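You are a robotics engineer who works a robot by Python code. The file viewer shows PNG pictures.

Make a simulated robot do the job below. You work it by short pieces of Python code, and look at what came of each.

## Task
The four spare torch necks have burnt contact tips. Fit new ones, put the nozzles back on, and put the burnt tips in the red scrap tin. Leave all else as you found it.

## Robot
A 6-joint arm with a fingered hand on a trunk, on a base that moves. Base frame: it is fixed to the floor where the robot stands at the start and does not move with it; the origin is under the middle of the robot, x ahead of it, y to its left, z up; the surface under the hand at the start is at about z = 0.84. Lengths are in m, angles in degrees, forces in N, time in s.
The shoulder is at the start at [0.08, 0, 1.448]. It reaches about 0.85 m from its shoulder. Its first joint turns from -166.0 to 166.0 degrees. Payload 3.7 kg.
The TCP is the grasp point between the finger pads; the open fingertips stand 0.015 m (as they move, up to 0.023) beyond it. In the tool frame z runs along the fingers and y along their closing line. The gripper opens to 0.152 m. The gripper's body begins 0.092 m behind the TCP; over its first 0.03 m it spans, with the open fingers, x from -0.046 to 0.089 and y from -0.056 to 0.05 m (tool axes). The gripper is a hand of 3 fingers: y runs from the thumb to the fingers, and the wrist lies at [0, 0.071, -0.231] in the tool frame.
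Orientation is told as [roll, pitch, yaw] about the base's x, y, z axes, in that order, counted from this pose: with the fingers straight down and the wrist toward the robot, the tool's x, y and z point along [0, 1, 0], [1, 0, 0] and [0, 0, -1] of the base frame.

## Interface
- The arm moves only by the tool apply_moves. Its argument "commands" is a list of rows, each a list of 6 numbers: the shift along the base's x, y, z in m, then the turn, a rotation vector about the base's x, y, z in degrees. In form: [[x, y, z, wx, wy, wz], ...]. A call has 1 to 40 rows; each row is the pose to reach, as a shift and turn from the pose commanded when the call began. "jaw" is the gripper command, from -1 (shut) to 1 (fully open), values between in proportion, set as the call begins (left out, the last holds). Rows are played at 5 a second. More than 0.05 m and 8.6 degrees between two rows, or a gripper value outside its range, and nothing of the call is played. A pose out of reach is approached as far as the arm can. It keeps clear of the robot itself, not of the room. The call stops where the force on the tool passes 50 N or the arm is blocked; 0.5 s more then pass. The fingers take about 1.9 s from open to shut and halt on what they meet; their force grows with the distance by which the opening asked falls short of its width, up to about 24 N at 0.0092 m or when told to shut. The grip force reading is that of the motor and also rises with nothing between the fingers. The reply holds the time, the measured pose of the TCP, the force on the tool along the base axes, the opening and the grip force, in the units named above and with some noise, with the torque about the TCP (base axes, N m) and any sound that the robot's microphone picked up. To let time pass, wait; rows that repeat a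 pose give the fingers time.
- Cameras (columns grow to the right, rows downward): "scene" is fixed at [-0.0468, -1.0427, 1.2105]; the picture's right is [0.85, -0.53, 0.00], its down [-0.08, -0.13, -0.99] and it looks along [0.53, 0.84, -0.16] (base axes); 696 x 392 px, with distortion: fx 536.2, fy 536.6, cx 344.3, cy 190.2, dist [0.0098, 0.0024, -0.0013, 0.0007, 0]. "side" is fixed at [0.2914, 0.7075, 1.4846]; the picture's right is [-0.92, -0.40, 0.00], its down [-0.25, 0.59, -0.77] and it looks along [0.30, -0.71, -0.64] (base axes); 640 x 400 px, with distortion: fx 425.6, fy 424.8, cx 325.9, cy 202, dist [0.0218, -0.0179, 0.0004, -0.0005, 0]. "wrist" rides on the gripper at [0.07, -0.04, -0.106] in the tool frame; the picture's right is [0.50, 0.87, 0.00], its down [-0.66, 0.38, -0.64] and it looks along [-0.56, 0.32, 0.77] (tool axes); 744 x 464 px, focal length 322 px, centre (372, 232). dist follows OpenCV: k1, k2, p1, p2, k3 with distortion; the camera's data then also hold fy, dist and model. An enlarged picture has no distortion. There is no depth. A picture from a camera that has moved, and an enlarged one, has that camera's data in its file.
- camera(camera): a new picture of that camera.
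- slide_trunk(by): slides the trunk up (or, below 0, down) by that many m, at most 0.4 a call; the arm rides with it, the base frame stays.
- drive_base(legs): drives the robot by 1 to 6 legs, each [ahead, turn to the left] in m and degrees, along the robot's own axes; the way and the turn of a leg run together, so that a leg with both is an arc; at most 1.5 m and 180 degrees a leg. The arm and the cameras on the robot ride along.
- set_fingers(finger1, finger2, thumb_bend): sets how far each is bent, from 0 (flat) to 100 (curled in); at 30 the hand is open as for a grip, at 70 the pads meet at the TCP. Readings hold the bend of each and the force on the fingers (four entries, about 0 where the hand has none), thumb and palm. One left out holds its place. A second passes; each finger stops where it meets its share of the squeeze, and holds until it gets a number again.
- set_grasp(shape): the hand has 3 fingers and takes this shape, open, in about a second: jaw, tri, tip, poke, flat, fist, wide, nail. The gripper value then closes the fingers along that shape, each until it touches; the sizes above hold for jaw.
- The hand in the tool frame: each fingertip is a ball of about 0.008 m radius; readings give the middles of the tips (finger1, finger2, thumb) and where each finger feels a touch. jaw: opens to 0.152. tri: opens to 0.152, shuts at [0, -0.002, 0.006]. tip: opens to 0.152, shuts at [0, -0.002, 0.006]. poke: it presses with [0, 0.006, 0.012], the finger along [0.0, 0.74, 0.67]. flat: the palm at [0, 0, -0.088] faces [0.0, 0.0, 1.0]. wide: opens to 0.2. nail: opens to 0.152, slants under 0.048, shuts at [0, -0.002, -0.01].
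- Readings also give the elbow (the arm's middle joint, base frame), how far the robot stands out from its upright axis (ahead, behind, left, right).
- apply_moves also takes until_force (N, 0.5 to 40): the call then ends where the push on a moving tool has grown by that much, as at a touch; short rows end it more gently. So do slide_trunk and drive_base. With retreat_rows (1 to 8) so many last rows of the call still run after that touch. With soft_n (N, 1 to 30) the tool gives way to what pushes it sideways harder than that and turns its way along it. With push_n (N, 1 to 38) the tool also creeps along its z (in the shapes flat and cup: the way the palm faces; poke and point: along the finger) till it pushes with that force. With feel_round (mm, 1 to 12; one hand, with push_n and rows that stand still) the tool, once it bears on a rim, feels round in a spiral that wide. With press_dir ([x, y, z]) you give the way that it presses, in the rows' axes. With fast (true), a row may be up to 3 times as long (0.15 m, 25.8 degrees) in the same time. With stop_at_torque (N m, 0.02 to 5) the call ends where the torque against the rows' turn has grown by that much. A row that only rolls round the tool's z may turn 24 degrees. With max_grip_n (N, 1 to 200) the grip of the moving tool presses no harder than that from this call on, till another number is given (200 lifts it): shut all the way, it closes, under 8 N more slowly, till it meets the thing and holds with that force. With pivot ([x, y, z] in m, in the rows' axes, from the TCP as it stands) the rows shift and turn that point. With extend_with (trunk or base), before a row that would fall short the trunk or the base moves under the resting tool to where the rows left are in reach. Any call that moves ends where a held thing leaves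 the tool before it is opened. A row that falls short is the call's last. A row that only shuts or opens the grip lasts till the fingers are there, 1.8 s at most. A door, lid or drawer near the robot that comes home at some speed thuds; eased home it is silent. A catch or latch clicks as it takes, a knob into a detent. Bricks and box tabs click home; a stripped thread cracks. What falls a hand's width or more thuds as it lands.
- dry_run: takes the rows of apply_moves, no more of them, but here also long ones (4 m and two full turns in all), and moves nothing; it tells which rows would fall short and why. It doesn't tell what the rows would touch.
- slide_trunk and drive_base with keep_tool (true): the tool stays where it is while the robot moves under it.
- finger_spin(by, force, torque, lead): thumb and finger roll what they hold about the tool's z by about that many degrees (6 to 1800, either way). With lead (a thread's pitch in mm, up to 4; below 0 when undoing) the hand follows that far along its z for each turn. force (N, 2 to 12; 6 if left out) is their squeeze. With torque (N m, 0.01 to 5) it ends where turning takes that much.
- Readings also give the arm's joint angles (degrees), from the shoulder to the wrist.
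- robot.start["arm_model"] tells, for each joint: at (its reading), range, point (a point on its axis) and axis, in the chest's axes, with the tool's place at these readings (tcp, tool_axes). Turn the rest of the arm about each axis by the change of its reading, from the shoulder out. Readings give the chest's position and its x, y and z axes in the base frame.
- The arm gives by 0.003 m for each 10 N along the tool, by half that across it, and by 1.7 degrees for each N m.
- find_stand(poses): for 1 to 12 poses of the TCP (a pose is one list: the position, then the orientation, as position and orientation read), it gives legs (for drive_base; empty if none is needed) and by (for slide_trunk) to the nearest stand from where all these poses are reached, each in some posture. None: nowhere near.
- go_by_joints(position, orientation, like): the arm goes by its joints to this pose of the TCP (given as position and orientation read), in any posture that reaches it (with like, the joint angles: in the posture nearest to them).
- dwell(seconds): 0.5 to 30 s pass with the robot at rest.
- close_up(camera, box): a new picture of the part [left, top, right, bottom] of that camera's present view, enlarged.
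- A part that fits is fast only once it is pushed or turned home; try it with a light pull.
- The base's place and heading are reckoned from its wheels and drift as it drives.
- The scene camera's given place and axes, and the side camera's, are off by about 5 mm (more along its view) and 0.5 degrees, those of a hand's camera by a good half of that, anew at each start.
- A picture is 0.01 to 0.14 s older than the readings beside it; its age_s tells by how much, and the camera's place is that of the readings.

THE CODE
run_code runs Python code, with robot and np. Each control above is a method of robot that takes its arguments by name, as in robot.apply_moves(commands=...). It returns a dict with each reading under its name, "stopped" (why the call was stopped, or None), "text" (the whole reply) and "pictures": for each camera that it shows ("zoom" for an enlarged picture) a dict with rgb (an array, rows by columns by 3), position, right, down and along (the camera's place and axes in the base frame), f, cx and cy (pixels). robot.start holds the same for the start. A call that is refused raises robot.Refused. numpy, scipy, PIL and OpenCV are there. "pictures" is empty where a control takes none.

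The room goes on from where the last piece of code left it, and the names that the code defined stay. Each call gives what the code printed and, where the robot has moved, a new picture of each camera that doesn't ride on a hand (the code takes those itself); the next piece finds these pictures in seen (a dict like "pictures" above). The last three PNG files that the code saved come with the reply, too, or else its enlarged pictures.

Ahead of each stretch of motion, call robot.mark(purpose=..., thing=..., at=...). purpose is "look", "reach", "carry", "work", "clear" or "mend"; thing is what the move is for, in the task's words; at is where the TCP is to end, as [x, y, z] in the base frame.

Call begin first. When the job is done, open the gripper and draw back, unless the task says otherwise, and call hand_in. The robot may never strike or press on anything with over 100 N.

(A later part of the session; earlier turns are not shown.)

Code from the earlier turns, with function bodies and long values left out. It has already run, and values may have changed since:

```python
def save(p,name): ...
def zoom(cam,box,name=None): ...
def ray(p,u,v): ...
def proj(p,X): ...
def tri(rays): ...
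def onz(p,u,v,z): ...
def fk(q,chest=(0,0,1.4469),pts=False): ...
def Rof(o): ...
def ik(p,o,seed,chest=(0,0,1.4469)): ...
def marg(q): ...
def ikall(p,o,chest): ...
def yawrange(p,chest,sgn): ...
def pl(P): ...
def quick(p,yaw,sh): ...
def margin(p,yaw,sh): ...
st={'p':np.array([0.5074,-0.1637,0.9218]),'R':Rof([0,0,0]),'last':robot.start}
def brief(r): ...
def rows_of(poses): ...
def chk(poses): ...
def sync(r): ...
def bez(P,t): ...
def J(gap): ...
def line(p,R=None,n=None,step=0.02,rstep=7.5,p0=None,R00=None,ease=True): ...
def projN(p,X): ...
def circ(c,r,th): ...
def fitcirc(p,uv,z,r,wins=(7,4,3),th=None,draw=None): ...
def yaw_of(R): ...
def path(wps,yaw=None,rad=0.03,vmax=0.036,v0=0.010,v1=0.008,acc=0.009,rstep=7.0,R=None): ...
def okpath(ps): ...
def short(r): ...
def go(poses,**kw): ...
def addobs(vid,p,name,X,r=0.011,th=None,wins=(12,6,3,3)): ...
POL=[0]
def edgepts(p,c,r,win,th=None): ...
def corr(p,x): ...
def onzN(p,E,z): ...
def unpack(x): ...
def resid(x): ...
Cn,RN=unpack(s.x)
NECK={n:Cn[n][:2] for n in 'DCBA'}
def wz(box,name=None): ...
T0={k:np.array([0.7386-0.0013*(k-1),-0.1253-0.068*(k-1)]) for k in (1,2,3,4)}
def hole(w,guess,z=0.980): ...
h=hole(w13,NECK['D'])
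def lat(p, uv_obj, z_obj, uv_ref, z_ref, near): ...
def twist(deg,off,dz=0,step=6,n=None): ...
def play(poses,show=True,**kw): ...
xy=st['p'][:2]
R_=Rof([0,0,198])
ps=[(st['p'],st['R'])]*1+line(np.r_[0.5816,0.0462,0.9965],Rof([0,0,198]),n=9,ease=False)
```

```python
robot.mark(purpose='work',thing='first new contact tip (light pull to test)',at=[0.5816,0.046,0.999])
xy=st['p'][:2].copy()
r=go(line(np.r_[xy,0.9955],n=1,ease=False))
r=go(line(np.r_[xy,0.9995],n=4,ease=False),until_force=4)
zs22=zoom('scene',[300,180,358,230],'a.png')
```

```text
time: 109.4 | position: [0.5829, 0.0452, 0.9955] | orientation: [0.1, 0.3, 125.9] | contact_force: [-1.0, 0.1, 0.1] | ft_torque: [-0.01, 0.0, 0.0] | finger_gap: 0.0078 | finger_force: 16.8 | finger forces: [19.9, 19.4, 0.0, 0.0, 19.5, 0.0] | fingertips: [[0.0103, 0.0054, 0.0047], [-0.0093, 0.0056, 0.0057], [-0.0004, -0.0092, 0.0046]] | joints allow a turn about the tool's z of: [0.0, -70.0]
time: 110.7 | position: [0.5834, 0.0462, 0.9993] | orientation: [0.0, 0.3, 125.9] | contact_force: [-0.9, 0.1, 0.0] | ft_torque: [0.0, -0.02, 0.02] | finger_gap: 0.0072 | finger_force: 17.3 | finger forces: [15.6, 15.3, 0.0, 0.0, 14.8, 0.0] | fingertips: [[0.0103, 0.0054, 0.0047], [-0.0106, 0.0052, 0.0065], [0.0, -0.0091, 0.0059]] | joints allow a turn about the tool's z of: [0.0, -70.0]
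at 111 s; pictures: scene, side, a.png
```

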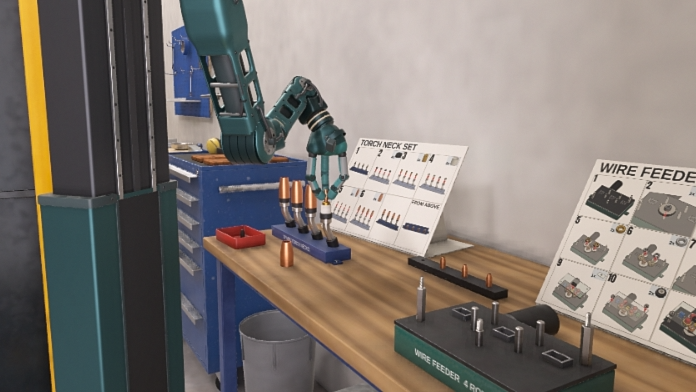

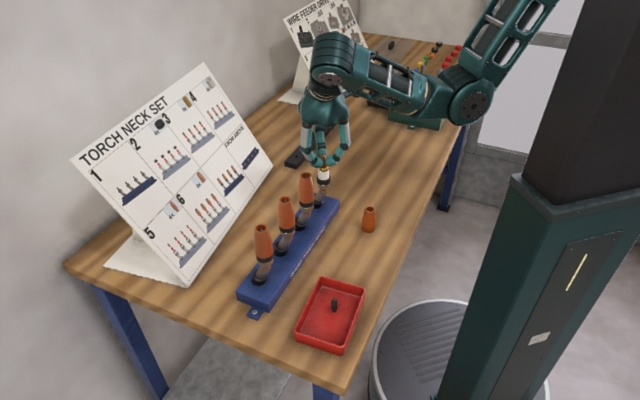

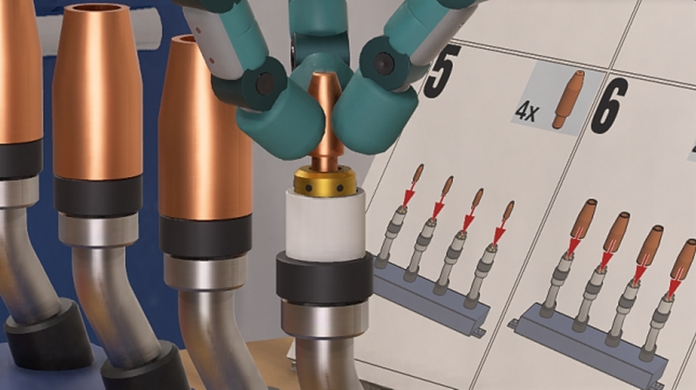

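```python
robot.mark(purpose='work',thing='first new contact tip (seat it)',at=[0.5816,0.046,0.9945])
r=go(line(np.r_[xy,0.9942],n=2,ease=False))
robot.mark(purpose='clear',thing='first new contact tip',at=[0.5816,0.046,1.035])
r=go([(st['p'],st['R'])]*2,jaw=J(0.05))
ps=path([(*xy,1.043),(*NECK['C'],1.043),(*NECK['C'],0.977)],yaw=175,rad=[0.02,0.02],vmax=0.02)
n=len(ps); ps=[(p,Rof([0,0,126+49*min(1,(i+1)/7)])) for i,(p,R) in enumerate(ps)]
okpath(ps); print(np.array([p for p,R in ps]))
robot.mark(purpose='reach',thing='nozzle of the second torch neck',at=[*map(float,NECK['C']),0.977])
r=go(ps)
w23=wz([290,120,460,300],'a.png')
def rim(w,guess,z=1.0093):
    POL[0]=-1; h=fitcirc(w,projN(w,np.r_[guess,z]),z,RN,wins=(12,6,3)); POL[0]=0; return h
print(rim(w23,NECK['C']))
zoom('scene',[270,170,386,250],'b.png')
```

```text
time: 111.6 | position: [0.5826, 0.0458, 0.9955] | orientation: [-0.2, 0.3, 126.0] | contact_force: [0.8, -0.4, 2.0] | ft_torque: [0.0, -0.03, 0.01] | finger_gap: 0.0073 | finger_force: 21.7 | finger forces: [16.2, 15.6, 0.0, 0.0, 15.7, 0.0] | fingertips: [[0.0103, 0.0054, 0.0047], [-0.0106, 0.0052, 0.0065], [0.0, -0.0091, 0.0059]] | joints allow a turn about the tool's z of: [0.0, -70.0]
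time: 113.3 | position: [0.5816, 0.0469, 0.9953] | orientation: [-0.1, 0.3, 126.0] | contact_force: [0.0, 0.1, -0.3] | mean force: [-0.23, -0.43, 0.99] | ft_torque: [0.0, 0.02, -0.01] | finger_gap: 0.0495 | finger_force: 0.1 | finger forces: [0.1, 0.0, 0.0, 0.0, 0.0, 0.1] | fingertips: [[0.0291, 0.0172, 0.0064], [-0.0276, 0.0157, 0.0061], [-0.0006, -0.0336, 0.0063]] | joints allow a turn about the tool's z of: [0.0, -70.0]
rows 12 min margin 4.2 steps [0.017 7.   ]
[[0.5816 0.0462 1.0042]
 [0.5816 0.0462 1.0208]
 [0.5817 0.0504 1.0371]
 [0.582  0.0659 1.043 ]
 [0.5824 0.0831 1.043 ]
 [0.5827 0.1002 1.043 ]
 [0.583  0.1172 1.0413]
 [0.5832 0.127  1.0282]
 [0.5833 0.1274 1.0111]
 [0.5833 0.1274 0.9939]
 [0.5833 0.1274 0.985 ]
 [0.5833 0.1274 0.977 ]]
time: 116.2 | position: [0.584, 0.1274, 0.9764] | orientation: [0.1, 0.0, 175.0] | contact_force: [0.9, -0.3, 0.3] | ft_torque: [0.01, -0.02, 0.02] | finger_gap: 0.0495 | finger_force: 0.1 | finger forces: [0.0, 0.0, 0.1, 0.0, 0.0, 0.0] | fingertips: [[0.0291, 0.0172, 0.0064], [-0.0276, 0.0157, 0.0061], [-0.0006, -0.0336, 0.0063]] | joints allow a turn about the tool's z of: [50.0, -30.0]
(array([0.5836, 0.1264, 1.0093]), np.float64(0.010675880925577651), 0.02484268949544833)
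at 116 s; pictures: scene, side, a.png, b.png
```

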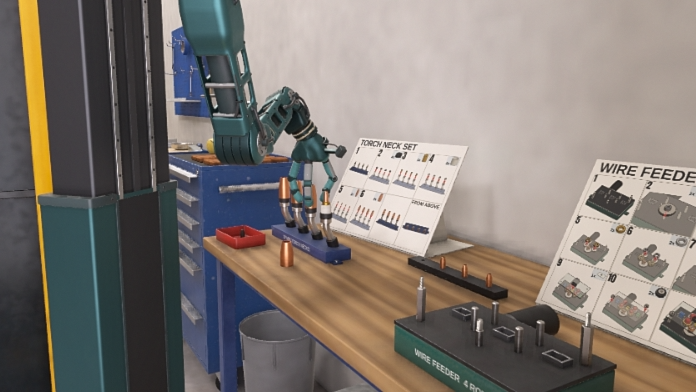

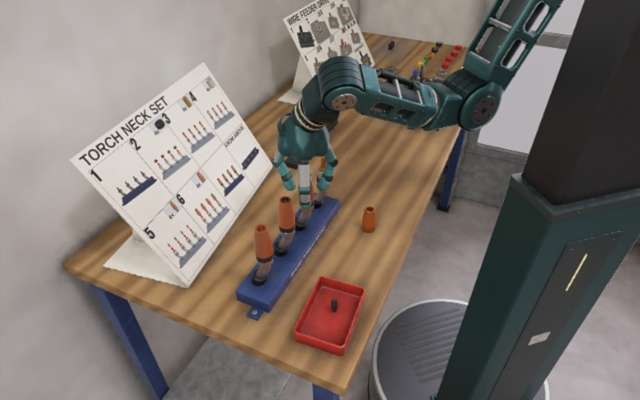

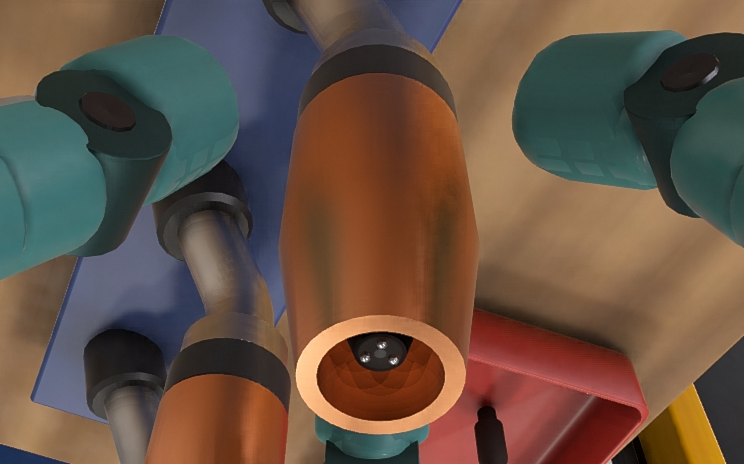

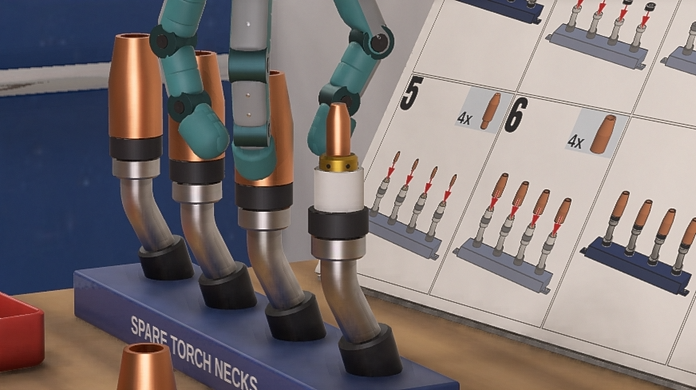

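```python
PARK={'D':np.array([0.475,0.045]),'C':np.array([0.475,0.135])}
ORD=dict(D='first',C='second',B='third',A='fourth')
def nozzle_off(n,park):
    r=go([(st['p'],st['R'])]*6,jaw=-1)
    assert 0.02<r['finger_gap']<0.033 and r['finger_force']>8
    x,y=st['p'][:2]
    robot.mark(purpose='work',thing='nozzle of the %s torch neck (pull off)'%ORD[n],at=[float(x),float(y),0.99])
    r=go(line([x,y,0.990],n=4,ease=False),until_force=22)
    assert not r['stopped']
    ps=path([(x,y,1.064),(*park,1.054),(*park,0.872)],rad=[0.018,0.07],vmax=0.032); assert okpath(ps)>0
    robot.mark(purpose='carry',thing='nozzle of the %s torch neck (stand it on the bench)'%ORD[n],at=[*map(float,park),0.864])
    r=go(ps)
    r=go(line([*park,0.857],n=6,ease=False),until_force=2.5)
    assert r['stopped']
    return r
r=nozzle_off('C',PARK['C']); PZ={'D':0.8639,'C':st['p'][2]}
wp=wz([290,120,460,300],'a.png'); print(rim(wp,PARK['C'],0.8974))
zoom('scene',[240,170,356,290],'b.png')
```

```text
time: 118.8 | position: [0.5841, 0.127, 0.976] | orientation: [0.3, 0.0, 174.8] | contact_force: [-0.2, -2.4, 0.2] | mean force: [-0.11, -0.59, -0.12] | ft_torque: [-0.06, -0.02, -0.12] | finger_gap: 0.0249 | finger_force: 24.2 | finger forces: [22.5, 19.9, 0.1, 0.1, 22.9, 0.0] | fingertips: [[0.0178, 0.0098, 0.0062], [-0.0189, 0.01, 0.0051], [0.0005, -0.0187, 0.0055]] | joints allow a turn about the tool's z of: [50.0, -30.0]
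time: 120.9 | position: [0.5834, 0.1268, 0.9887] | orientation: [0.0, 0.0, 175.0] | contact_force: [0.4, 0.9, -0.5] | ft_torque: [0.01, -0.02, 0.03] | finger_gap: 0.0249 | finger_force: 17.0 | finger forces: [16.5, 16.0, 0.0, 0.0, 16.0, 0.0] | fingertips: [[0.0178, 0.0098, 0.0062], [-0.0189, 0.01, 0.0051], [0.0003, -0.0199, 0.0062]] | joints allow a turn about the tool's z of: [50.0, -30.0] | heard: pop
rows 14 min margin 8.0 steps [0.032 0.   ]
time: 124.2 | position: [0.4751, 0.1345, 0.8707] | orientation: [0.1, -0.1, 175.0] | contact_force: [-0.2, 0.0, -0.5] | ft_torque: [-0.02, -0.01, -0.01] | finger_gap: 0.025 | finger_force: 24.1 | finger forces: [21.5, 20.9, 0.0, 0.1, 22.0, 0.1] | fingertips: [[0.0168, 0.0098, 0.0061], [-0.0189, 0.01, 0.0051], [0.0006, -0.0196, 0.0065]] | joints allow a turn about the tool's z of: [60.0, -50.0]
time: 125.9 | position: [0.4757, 0.1356, 0.8627] | orientation: [0.1, -0.1, 175.0] | contact_force: [0.0, -0.5, -0.2] | ft_torque: [0.0, 0.02, 0.01] | finger_gap: 0.0255 | finger_force: 24.0 | finger forces: [22.3, 21.2, 0.0, 0.0, 23.3, 0.0] | fingertips: [[0.0168, 0.0098, 0.0061], [-0.0189, 0.01, 0.0051], [0.0002, -0.0182, 0.0048]] | joints allow a turn about the tool's z of: [70.0, -50.0] | stopped in row 6: the force on the tool changed by as much as was asked; the commanded pose now lies on the row's line, as far along as the tool got
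(array([0.4753, 0.1354, 0.8974]), np.float64(0.010852326331531475), 0.03840730583658334)
at 126 s; pictures: scene, side, a.png, b.png
```

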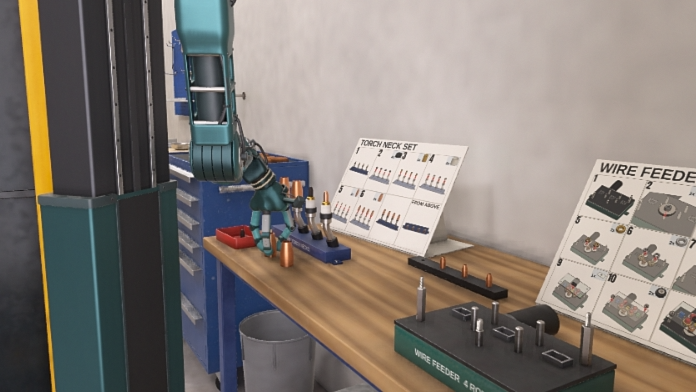

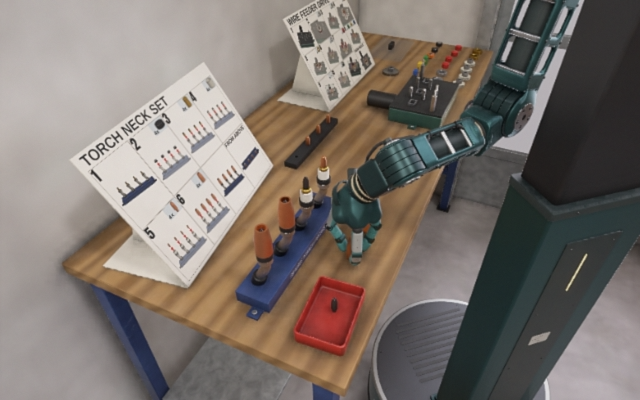

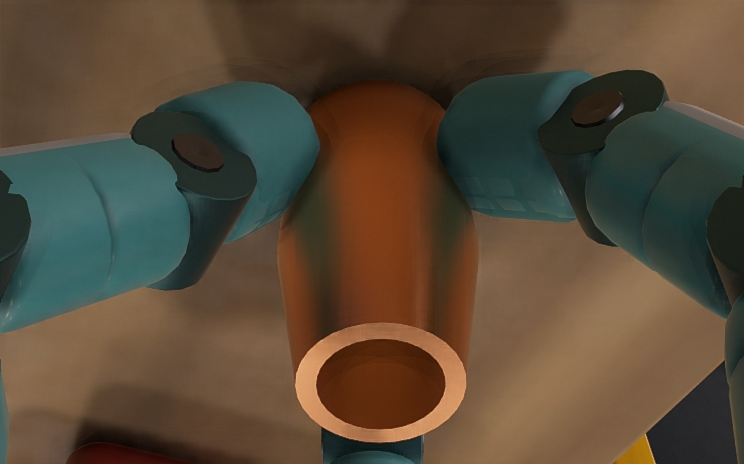

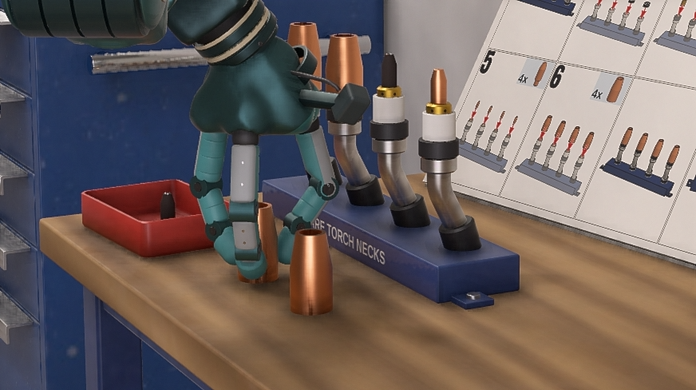

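```python
def to_old_tip(n):
    robot.mark(purpose='clear',thing='nozzle of the %s torch neck'%ORD[n],at=[*map(float,st['p'][:2]),0.92])
    go([(st['p'],st['R'])]*2,jaw=J(0.046))
    x,y=st['p'][:2]
    ps=path([(x,y,1.04),(*NECK[n],1.05),(*NECK[n],0.9965)],rad=[0.07,0.022],vmax=0.034); assert okpath(ps)>0
    robot.mark(purpose='reach',thing='burnt contact tip of the %s neck'%ORD[n],at=[*map(float,NECK[n]),0.9965])
    return go(ps)
r=to_old_tip('C')
w24=wz([320,130,430,240],'a.png')
r=go([(st['p'],st['R'])]*6,jaw=-1)
zs24=zoom('scene',[280,175,338,225])
robot.mark(purpose='work',thing='burnt contact tip of the second neck (pull out)',at=[*map(float,NECK['C']),1.002])
r=go(line(st['p']+[0,0,0.005],n=6,ease=False),until_force=2)
zs25=zoom('scene',[280,175,338,225],'b.png')
```

```text
time: 127.5 | position: [0.4754, 0.1353, 0.8628] | orientation: [0.1, 0.0, 175.0] | contact_force: [0.7, 0.6, 0.4] | mean force: [-0.13, -0.13, 0.27] | ft_torque: [0.01, 0.0, -0.01] | finger_gap: 0.0461 | finger_force: 0.1 | finger forces: [0.1, 0.1, 0.0, 0.0, 0.0, 0.0] | fingertips: [[0.027, 0.0157, 0.0074], [-0.0268, 0.0164, 0.0066], [-0.0008, -0.0315, 0.0068]] | joints allow a turn about the tool's z of: [70.0, -50.0]
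rows 13 min margin 10.3 steps [0.034 0.   ]
time: 130.5 | position: [0.5844, 0.1279, 0.9966] | orientation: [0.1, -0.1, 175.0] | contact_force: [0.4, 0.1, 0.6] | ft_torque: [-0.04, -0.03, 0.04] | finger_gap: 0.0462 | finger_force: 0.1 | finger forces: [0.0, 0.1, 0.0, 0.0, 0.1, 0.0] | fingertips: [[0.027, 0.0157, 0.0074], [-0.0268, 0.0164, 0.0066], [-0.0008, -0.0315, 0.0068]] | joints allow a turn about the tool's z of: [50.0, -30.0]
time: 133.1 | position: [0.5844, 0.1278, 0.9968] | orientation: [0.1, 0.0, 175.0] | contact_force: [0.8, -0.6, 0.0] | mean force: [0.11, -0.18, 0.09] | ft_torque: [-0.02, -0.02, 0.0] | finger_gap: 0.0054 | finger_force: 16.4 | finger forces: [17.3, 13.7, 0.1, 0.1, 16.7, 0.0] | fingertips: [[0.0109, 0.0072, 0.0059], [-0.0085, 0.0052, 0.0049], [0.0001, -0.0103, 0.0068]] | joints allow a turn about the tool's z of: [50.0, -30.0]
time: 134.8 | position: [0.5848, 0.1278, 1.0023] | orientation: [0.0, 0.0, 175.0] | contact_force: [1.0, 0.0, 1.0] | ft_torque: [-0.01, 0.0, 0.0] | finger_gap: 0.0054 | finger_force: 16.3 | finger forces: [17.1, 13.2, 0.0, 0.0, 16.8, 0.1] | fingertips: [[0.0109, 0.0072, 0.0059], [-0.0085, 0.0052, 0.0049], [0.0001, -0.0103, 0.0068]] | joints allow a turn about the tool's z of: [50.0, -30.0]
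at 135 s; pictures: scene, side, a.png, b.png
```

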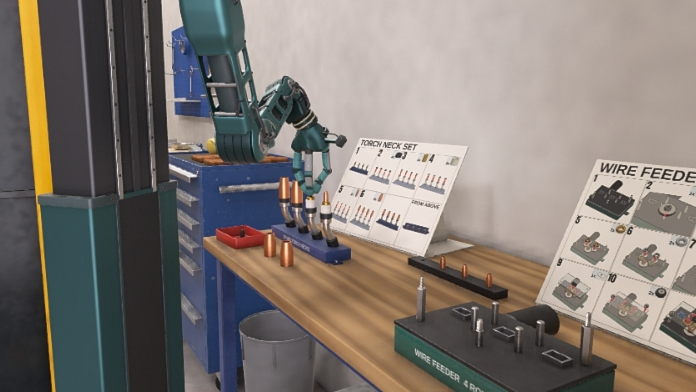

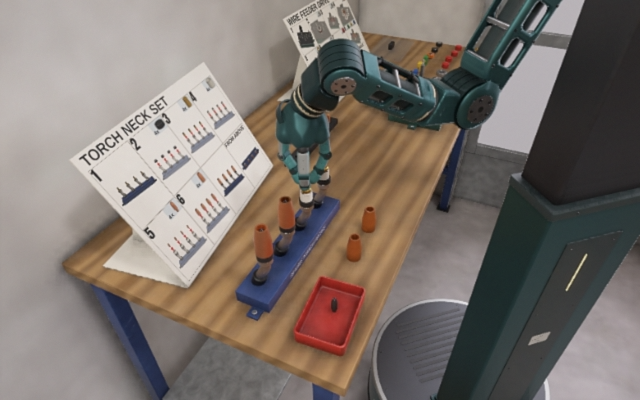

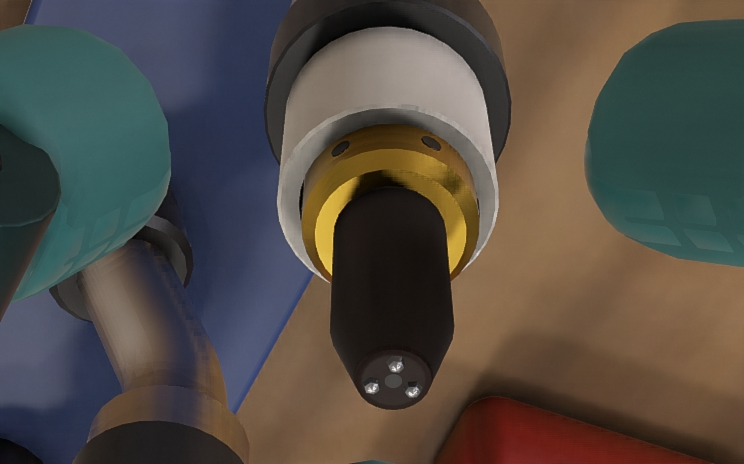

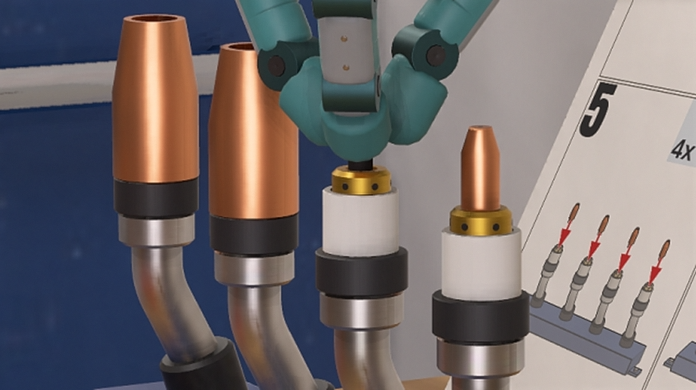

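```python
def to_tin(n,spot,z):
    x,y=st['p'][:2]; zz=st['p'][2]
    ym=y+0.25*(spot[1]-y)
    ps=path([(x,y,1.032),(0.50,ym,1.03),(*spot,0.97),(*spot,z)],yaw=180,rad=[0.016,0.05,0.05],vmax=0.036,v0=0.006); assert okpath(ps)>0
    robot.mark(purpose='carry',thing='burnt contact tip of the %s neck (to the red scrap tin)'%ORD[n],at=[*map(float,spot),z])
    r=go(ps); assert not r['stopped']
    robot.mark(purpose='clear',thing='burnt contact tip of the %s neck'%ORD[n],at=[*map(float,spot),z])
    return go([(st['p'],st['R'])]*2,jaw=J(0.022))
r=to_tin('C',(0.457,0.322),0.880)
w=robot.camera(camera='wrist')['pictures']['wrist']; save(w,'a.png')
```

```text
rows 15 min margin 10.6 steps [0.036 0.744]
time: 138.3 | position: [0.4579, 0.3216, 0.88] | orientation: [-0.2, 0.0, -180.0] | contact_force: [1.0, -0.2, -0.3] | ft_torque: [0.07, -0.01, 0.0] | finger_gap: 0.0057 | finger_force: 16.8 | finger forces: [18.8, 14.3, 0.1, 0.1, 17.6, 0.0] | fingertips: [[0.0107, 0.0064, 0.0062], [-0.0096, 0.0062, 0.0066], [-0.0001, -0.0087, 0.0064]] | joints allow a turn about the tool's z of: [10.0, -60.0]
time: 139.9 | position: [0.4577, 0.3214, 0.8801] | orientation: [-0.2, 0.0, -180.0] | contact_force: [1.0, 0.3, -0.2] | mean force: [0.16, 0.0, -0.18] | ft_torque: [0.0, 0.01, -0.03] | finger_gap: 0.022 | finger_force: 0.0 | finger forces: [0.0, 0.0, 0.0, 0.0, 0.0, 0.0] | fingertips: [[0.0174, 0.0102, 0.0068], [-0.0172, 0.0095, 0.0061], [-0.0003, -0.0186, 0.0057]] | joints allow a turn about the tool's z of: [10.0, -60.0]
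at 140 s; pictures: scene, side, a.png
```

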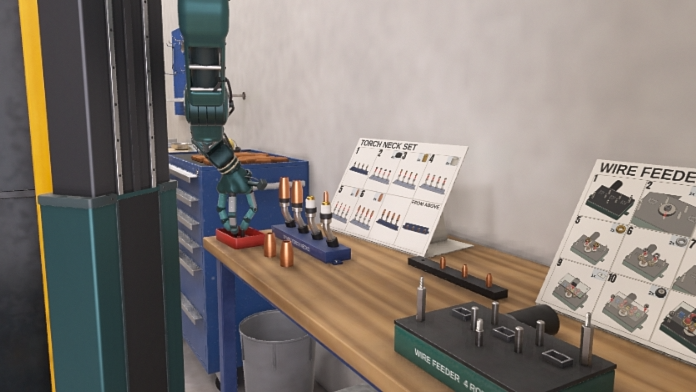

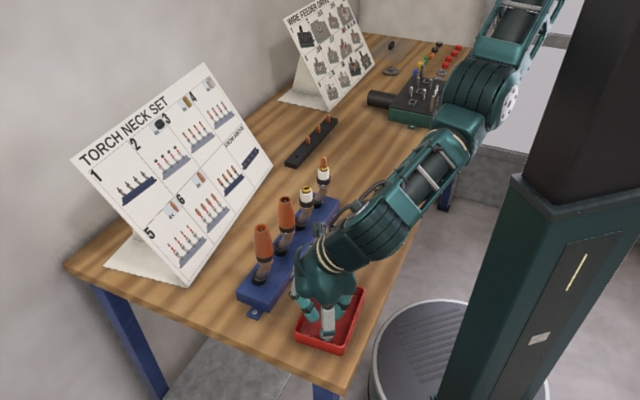

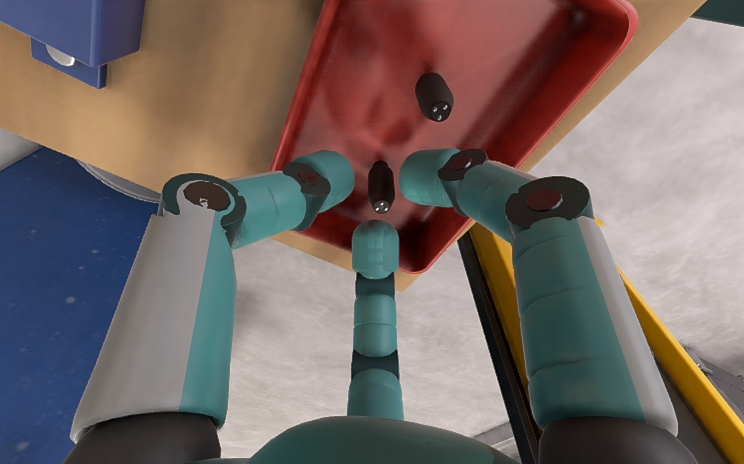

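```python
PARK['D']=np.array([0.4755,0.0428]); PARK['C']=np.array([0.4753,0.1353])
x,y=st['p'][:2]
ps=path([(x,y,0.945),(*PARK['D'],0.945),(*PARK['D'],0.864)],yaw=175,rad=[0.045,0.025],vmax=0.04); okpath(ps)
print(np.array([p for p,R in ps]))
robot.mark(purpose='reach',thing='nozzle of the first torch neck',at=[*map(float,PARK['D']),0.864])
r=go(ps[:2]); r=go(ps[2:],jaw=J(0.05))
wp=wz([290,120,460,300],'a.png'); print(rim(wp,PARK['D'],0.8974))
```

```text
rows 15 min margin 13.0 steps [0.04  0.736]
[[0.457  0.322  0.8899]
 [0.457  0.3217 0.9065]
 [0.4575 0.3146 0.929 ]
 [0.4593 0.288  0.9442]
 [0.4619 0.2486 0.945 ]
 [0.4645 0.209  0.945 ]
 [0.4671 0.1694 0.945 ]
 [0.4697 0.1298 0.945 ]
 [0.4724 0.0902 0.945 ]
 [0.4747 0.0543 0.9424]
 [0.4755 0.0428 0.9172]
 [0.4755 0.0428 0.8948]
 [0.4755 0.0428 0.8799]
 [0.4755 0.0428 0.8719]
 [0.4755 0.0428 0.864 ]]
time: 140.8 | position: [0.4564, 0.3224, 0.9067] | orientation: [-0.2, 0.0, -180.0] | contact_force: [0.3, -0.1, -0.4] | ft_torque: [0.01, -0.04, 0.03] | finger_gap: 0.0214 | finger_force: 0.1 | finger forces: [0.1, 0.1, 0.0, 0.1, 0.1, 0.0] | fingertips: [[0.0174, 0.0102, 0.0068], [-0.0172, 0.0095, 0.0061], [0.0002, -0.0186, 0.0074]] | joints allow a turn about the tool's z of: [20.0, -60.0]
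time: 143.8 | position: [0.4757, 0.043, 0.8637] | orientation: [0.1, 0.1, 175.2] | contact_force: [-0.2, -0.7, -0.5] | ft_torque: [-0.01, -0.03, -0.01] | finger_gap: 0.0483 | finger_force: 0.0 | finger forces: [0.1, 0.1, 0.1, 0.0, 0.1, 0.1] | fingertips: [[0.0281, 0.0174, 0.0055], [-0.0293, 0.0171, 0.0065], [-0.0005, -0.033, 0.0063]] | joints allow a turn about the tool's z of: [70.0, -30.0]
(array([0.4764, 0.0435, 0.8974]), np.float64(0.010670851985491682), 0.034769441736204505)
at 144 s; pictures: scene, side, a.png
```

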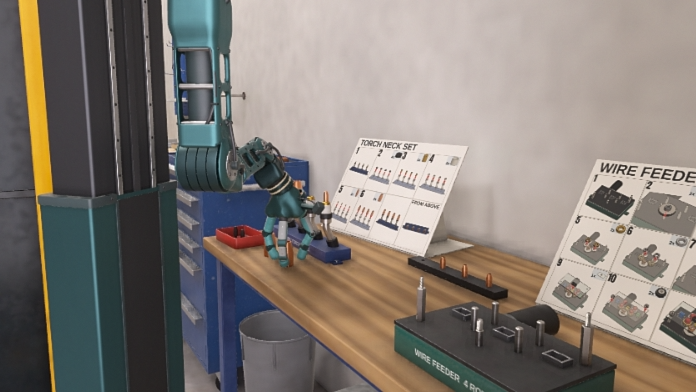

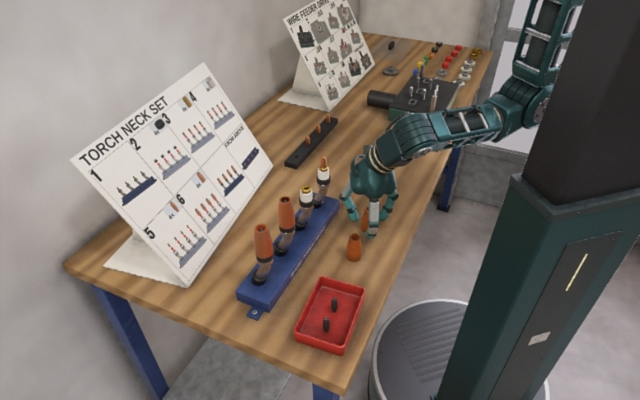

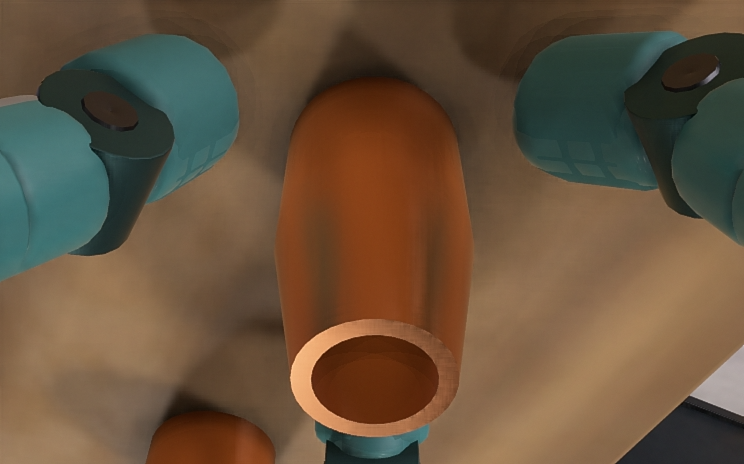

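```python
def nozzle_over(n):
    r=go([(st['p'],st['R'])]*6,jaw=-1)
    assert 0.02<r['finger_gap']<0.033 and r['finger_force']>8
    x,y=st['p'][:2]
    ps=path([(x,y,1.056),(*NECK[n],1.062),(*NECK[n],1.010)],rad=[0.07,0.018],vmax=0.032,v0=0.008); assert okpath(ps)>0
    robot.mark(purpose='carry',thing='nozzle of the %s torch neck (back on)'%ORD[n],at=[*map(float,NECK[n]),0.977])
    return go(ps)
r=nozzle_over('D')
w26=wz([290,100,460,300],'a.png'); zs26=zoom('scene',[300,175,358,225],'b.png'); zd26=zoom('side',[300,140,350,190],'c.png')
print(rim(w26,NECK['D'],r['position'][2]+0.0335))
```

```text
time: 145.7 | position: [0.4757, 0.043, 0.8638] | orientation: [0.0, 0.1, 175.1] | contact_force: [-0.6, -0.9, 0.1] | mean force: [0.1, 0.01, -0.16] | ft_torque: [0.01, 0.01, 0.01] | finger_gap: 0.0249 | finger_force: 16.9 | finger forces: [13.9, 15.7, 0.1, 0.0, 16.1, 0.0] | fingertips: [[0.019, 0.0105, 0.0044], [-0.019, 0.0103, 0.0055], [0.0001, -0.0182, 0.0057]] | joints allow a turn about the tool's z of: [70.0, -30.0]
rows 14 min margin 7.8 steps [0.032 0.   ]
time: 149.0 | position: [0.5818, 0.0483, 1.0094] | orientation: [0.1, 0.1, 175.1] | contact_force: [0.1, 0.4, -1.2] | ft_torque: [-0.01, 0.0, -0.02] | finger_gap: 0.0246 | finger_force: 23.9 | finger forces: [20.3, 22.3, 0.0, 0.1, 23.3, 0.0] | fingertips: [[0.0179, 0.0111, 0.0045], [-0.0168, 0.0104, 0.0056], [0.0001, -0.0182, 0.0057]] | joints allow a turn about the tool's z of: [40.0, -20.0]
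(array([0.5808, 0.0472, 1.0429]), np.float64(0.01072940141312436), 0.0775732337909606)
at 149 s; pictures: scene, side, a.png, b.png, c.png
```

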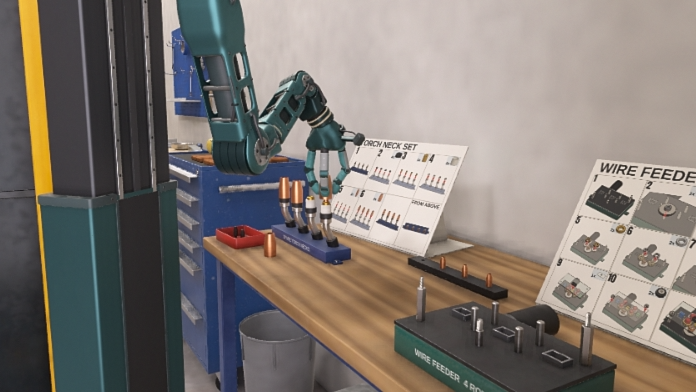

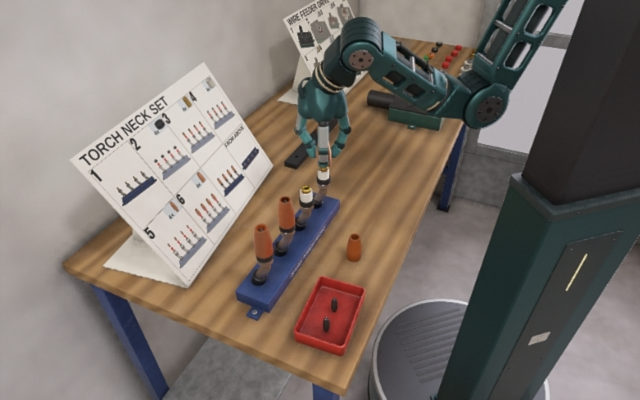

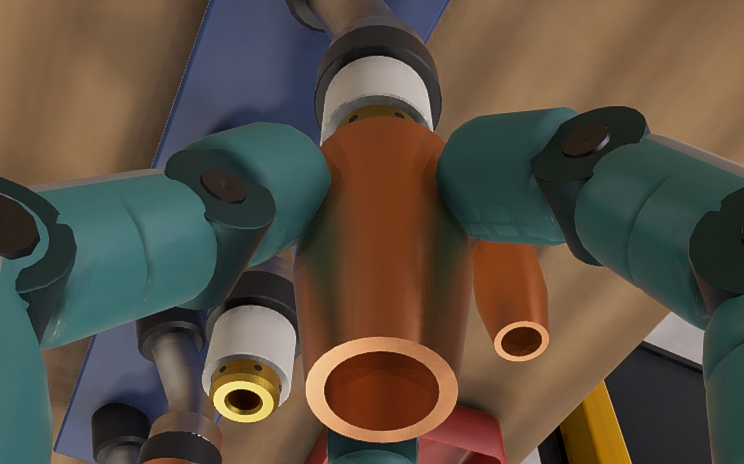

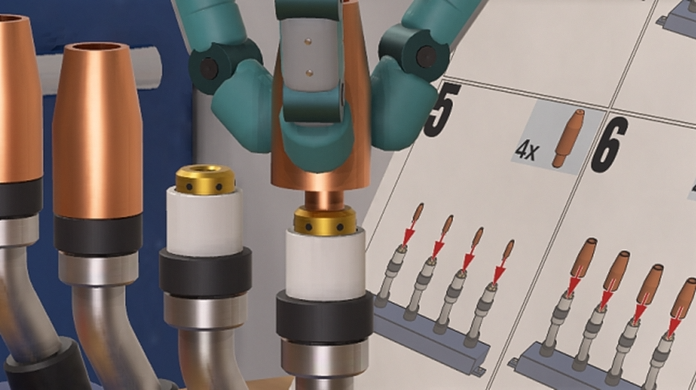

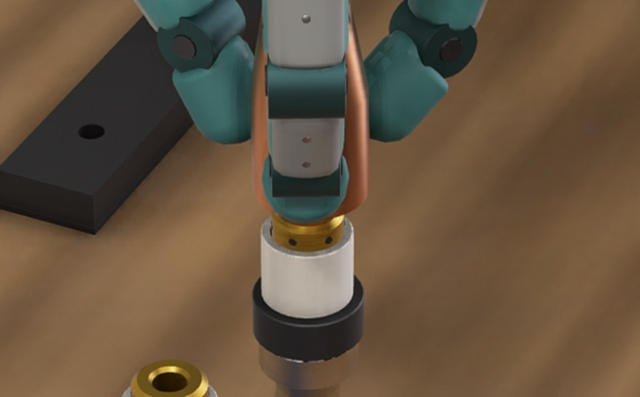

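```python
def solve(L):
    x=np.linalg.lstsq(np.array([l[0] for l in L]),np.array([l[1] for l in L]),rcond=None)[0]; print([round(l[1]*1000,2) for l in L],'->',x*1000); return x
off=solve([lat(zs26,(320.5,183),0,(325.3,300),0,NECK['D']),lat(zd26,(310,185),0,(308.3,300),0,NECK['D'])])
def insul(w,guess):
    POL[0]=0; c=(w['position'][:2]-guess); a=np.degrees(np.arctan2(c[1],c[0]))
    return fitcirc(w,projN(w,np.r_[guess,0.953]),0.953,0.015,wins=(7,4,3),th=np.radians(np.linspace(a-85,a+85,40)),draw='a.png')
print(insul(w26,NECK['D']))
print('hole C',hole(w26,NECK['C']))
```

```text
[np.float64(-1.27), np.float64(0.57)] -> [-0.9857  0.8341]
(array([0.5821, 0.0477, 0.953 ]), np.float64(0.013788104410697433), 0.16354137610027994)
hole C (array([0.583 , 0.1252, 0.98  ]), np.float64(0.005014351044916683), 0.057903697323837766)
at 149 s; pictures: a.png
```

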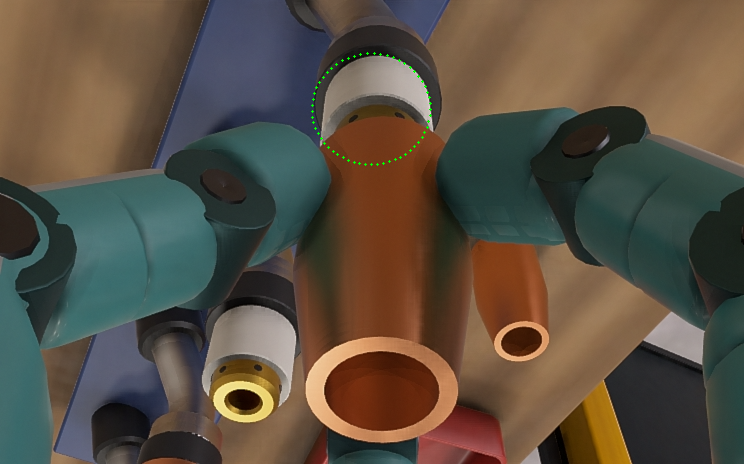

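```python
xy=st['p'][:2]-off; R_=st['R']
robot.mark(purpose='work',thing='nozzle of the first torch neck (push on)',at=[*map(float,xy),0.976])
r=go([(np.r_[xy,z],R_) for z in np.arange(1.005,0.970,-0.004)],until_force=8)
zs27=zoom('scene',[300,175,358,225],'b.png'); w27=wz([290,120,460,300],'a.png')
```

```text
time: 151.4 | position: [0.5834, 0.0466, 0.9811] | orientation: [0.0, 0.1, 175.2] | contact_force: [1.1, 1.2, -2.1] | ft_torque: [0.0, -0.01, -0.01] | finger_gap: 0.0244 | finger_force: 24.0 | finger forces: [19.4, 23.0, 0.0, 0.1, 24.2, 0.0] | fingertips: [[0.0187, 0.0114, 0.0045], [-0.0168, 0.0104, 0.0056], [0.0001, -0.0182, 0.0057]] | joints allow a turn about the tool's z of: [50.0, -20.0] | stopped in row 9: the force on the tool changed by as much as was asked; the commanded pose now lies on the row's line, as far along as the tool got
at 151 s; pictures: scene, side, b.png, a.png
```

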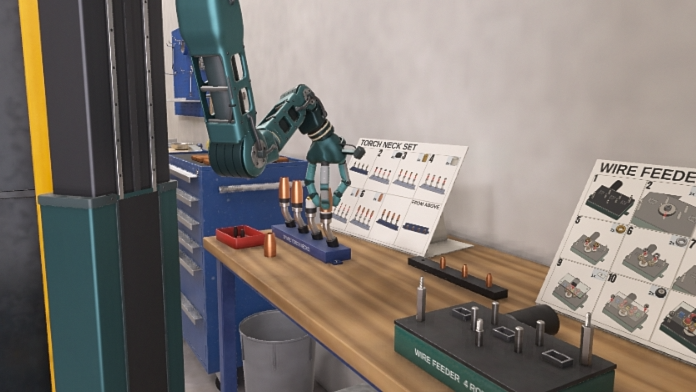

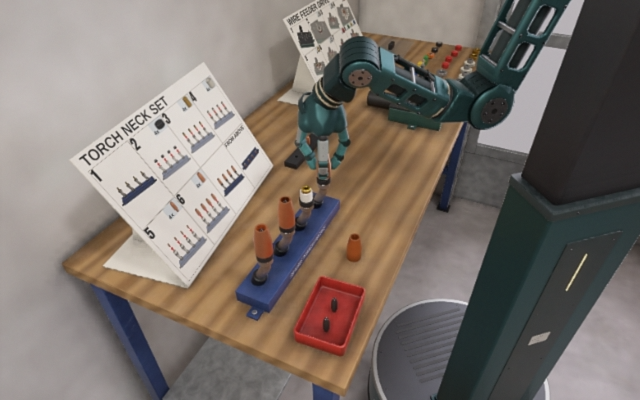

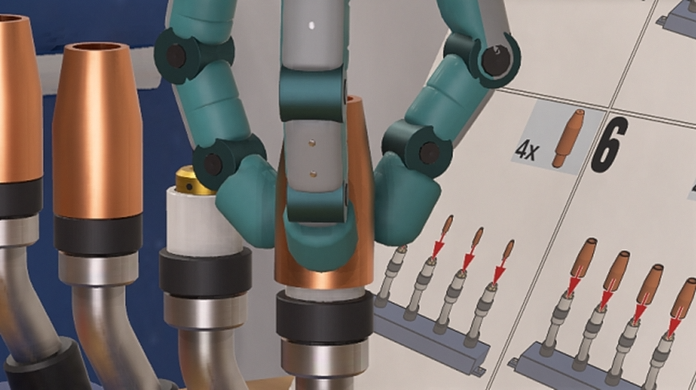

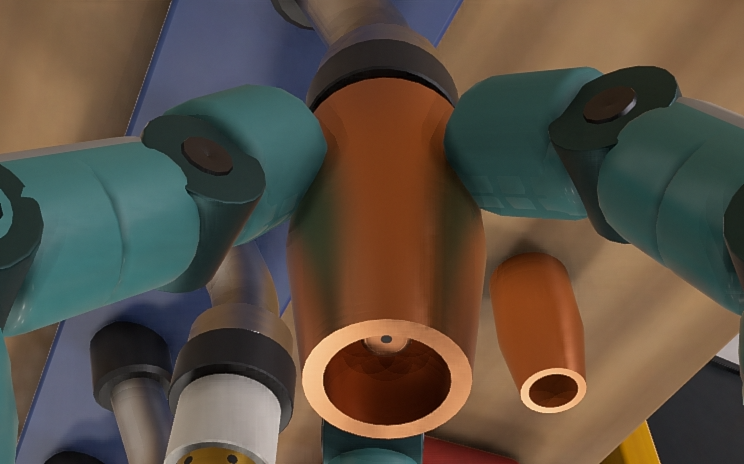

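```python
r=go([(np.r_[xy,z],R_) for z in np.arange(0.978,0.9645,-0.002)],until_force=24)
zs28=zoom('scene',[300,175,358,225],'b.png'); w28=wz([290,120,460,300],'a.png'); print(st['p'])
```

```text
time: 153.3 | position: [0.5846, 0.0466, 0.974] | orientation: [-0.3, 0.7, 174.9] | contact_force: [-1.0, 0.2, 17.8] | ft_torque: [-0.05, 0.04, -0.01] | finger_gap: 0.0251 | finger_force: 24.0 | finger forces: [23.7, 25.7, 0.1, 0.1, 27.0, 0.0] | fingertips: [[0.0187, 0.0114, 0.0045], [-0.017, 0.0094, 0.0055], [0.0004, -0.0178, 0.005]] | joints allow a turn about the tool's z of: [60.0, -20.0] | heard: snap
[0.5826 0.0465 0.966 ]
at 153 s; pictures: scene, side, b.png, a.png
```

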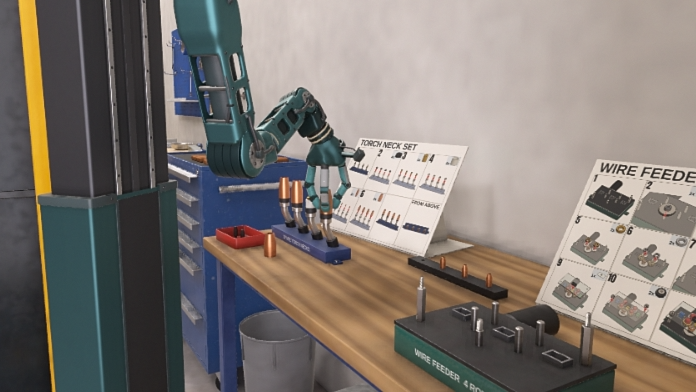

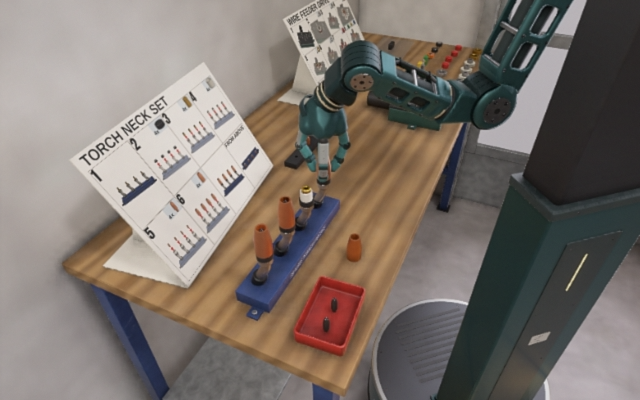

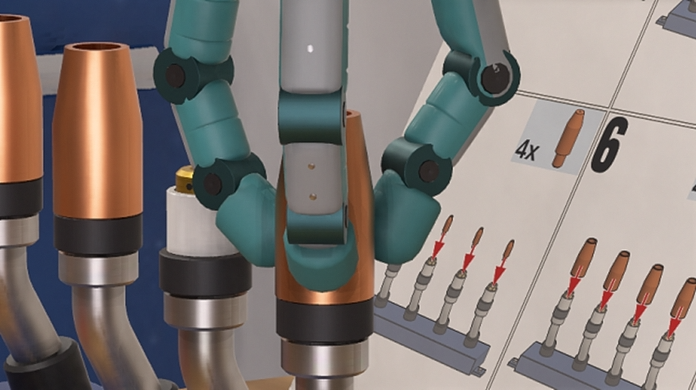

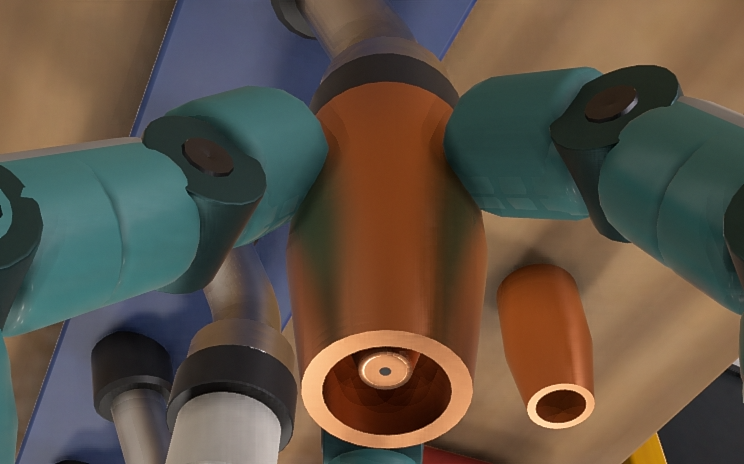

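```python
def release_nozzle(n):
    x,y=st['p'][:2]
    robot.mark(purpose='clear',thing='nozzle of the %s torch neck'%ORD[n],at=[float(x),float(y),1.04])
    return go([(np.array([x,y,0.975]),st['R'])]*2,jaw=J(0.048))
release_nozzle('D')
x,y=st['p'][:2]
ps=path([(x,y,1.046),(0.66,-0.07,1.03),(*T0[2],0.95),(*T0[2],0.875)],yaw=148,rad=[0.018,0.07,0.04],vmax=0.04); okpath(ps)
print(np.array([p for p,R in ps]))
robot.mark(purpose='reach',thing='second new contact tip',at=[*map(float,T0[2]),0.875])
r=go(ps)
w29=wz([320,130,430,240],'a.png'); zoom('scene',[410,225,500,295],'b.png')
```

```text
time: 154.2 | position: [0.5826, 0.0463, 0.9742] | orientation: [0.0, 0.1, 175.0] | contact_force: [0.3, -0.3, 0.2] | ft_torque: [-0.01, 0.0, -0.04] | finger_gap: 0.0352 | finger_force: 0.1 | finger forces: [0.0, 0.0, 0.0, 0.0, 0.0, 0.0] | fingertips: [[0.0229, 0.013, 0.006], [-0.0219, 0.0136, 0.0058], [-0.0004, -0.0239, 0.0055]] | joints allow a turn about the tool's z of: [50.0, -20.0]
rows 16 min margin 16.4 steps [0.04 3.67]
[[ 0.5826  0.0465  0.9849]
 [ 0.5826  0.0465  1.0015]
 [ 0.5826  0.0465  1.0254]
 [ 0.5928  0.0311  1.0439]
 [ 0.6145 -0.0016  1.0394]
 [ 0.6362 -0.0343  1.0339]
 [ 0.6572 -0.0665  1.0243]
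 [ 0.6773 -0.0977  1.0104]
 [ 0.6961 -0.1276  0.9926]
 [ 0.7146 -0.1571  0.9735]
 [ 0.7298 -0.1813  0.9525]
 [ 0.7364 -0.1918  0.9267]
 [ 0.7373 -0.1933  0.9051]
 [ 0.7373 -0.1933  0.8909]
 [ 0.7373 -0.1933  0.8829]
 [ 0.7373 -0.1933  0.875 ]]
time: 158.0 | position: [0.7379, -0.1931, 0.8749] | orientation: [0.2, -0.1, 148.3] | contact_force: [0.1, 0.3, 0.1] | ft_torque: [-0.02, -0.01, -0.01] | finger_gap: 0.0496 | finger_force: 0.1 | finger forces: [0.0, 0.0, 0.0, 0.0, 0.0, 0.1] | fingertips: [[0.0281, 0.0155, 0.0062], [-0.0274, 0.0165, 0.0063], [0.0004, -0.0334, 0.0061]] | joints allow a turn about the tool's z of: [60.0, -20.0]
at 158 s; pictures: scene, side, a.png, b.png
```

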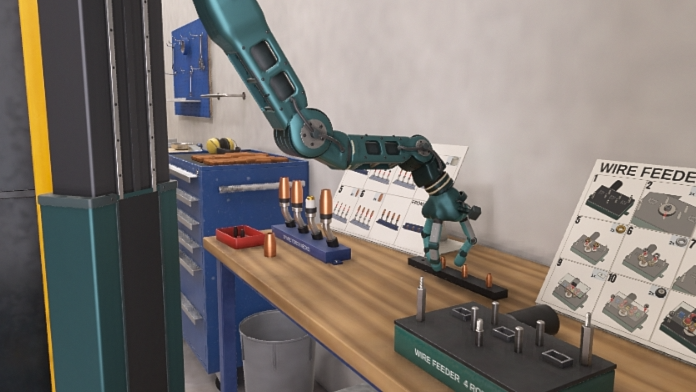

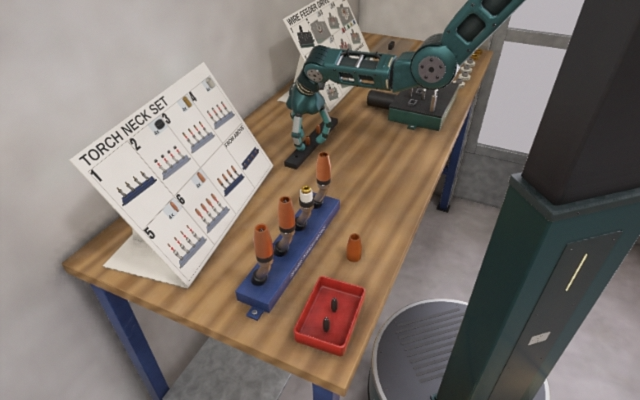

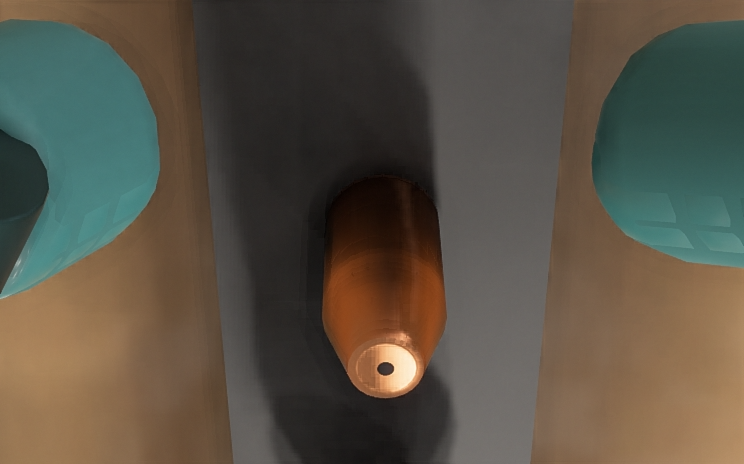

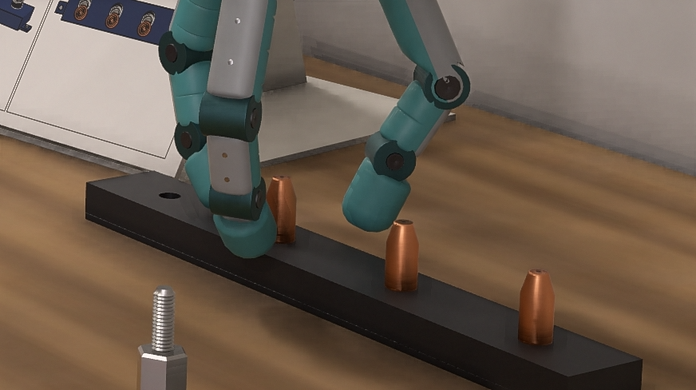

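```python
def tip_over(n,k,d=(0,0,0),yaw=175):
    r=go([(st['p']+np.array(d),st['R'])]*6,jaw=-1)
    assert 0.003<r['finger_gap']<0.014 and r['finger_force']>8
    x,y=st['p'][:2]; N=NECK[n]
    ps=path([(x,y,0.945),(0.665,-0.04,1.05),(N[0]+0.02,N[1]-0.04,1.052),(*N,1.046),(*N,1.013)],yaw=yaw,rad=[0.04,0.07,0.04,0.018],vmax=0.04,v0=0.006); assert okpath(ps)>0
    robot.mark(purpose='carry',thing='%s new contact tip'%ORD[n],at=[*map(float,N),0.9965])
    return go(ps)
r=tip_over('C',2,d=(-0.0006,0,-0.001))
w30=wz([320,110,430,240],'a.png'); zs30=zoom('scene',[282,172,340,222],'b.png'); zd30=zoom('side',[282,160,332,210],'c.png')
h=hole(w30,NECK['C']); print(h)
```

```text
time: 159.7 | position: [0.7359, -0.1924, 0.8734] | orientation: [0.2, -0.1, 148.3] | contact_force: [0.7, 0.2, 0.0] | mean force: [-0.15, -0.01, -0.32] | ft_torque: [0.01, -0.01, 0.01] | finger_gap: 0.011 | finger_force: 0.0 | finger forces: [0.1, 0.4, 0.0, 0.0, 0.4, 0.1] | fingertips: [[0.0148, 0.0091, 0.0064], [-0.011, 0.0065, 0.0073], [0.0, -0.0136, 0.0057]] | joints allow a turn about the tool's z of: [60.0, -20.0]
Traceback (most recent call last):
  File "code61", line 9, in <module>
    r=tip_over('C',2,d=(-0.0006,0,-0.001))
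  File "code61", line 4, in tip_over
    assert 0.003<r['finger_gap']<0.014 and r['finger_force']>8
           ^^^^^^^^^^^^^^^^^^^^^^^^^^^^^^^^^^^^^^^^^^^^^^^^^^^
AssertionError
at 160 s; pictures: scene, side
```

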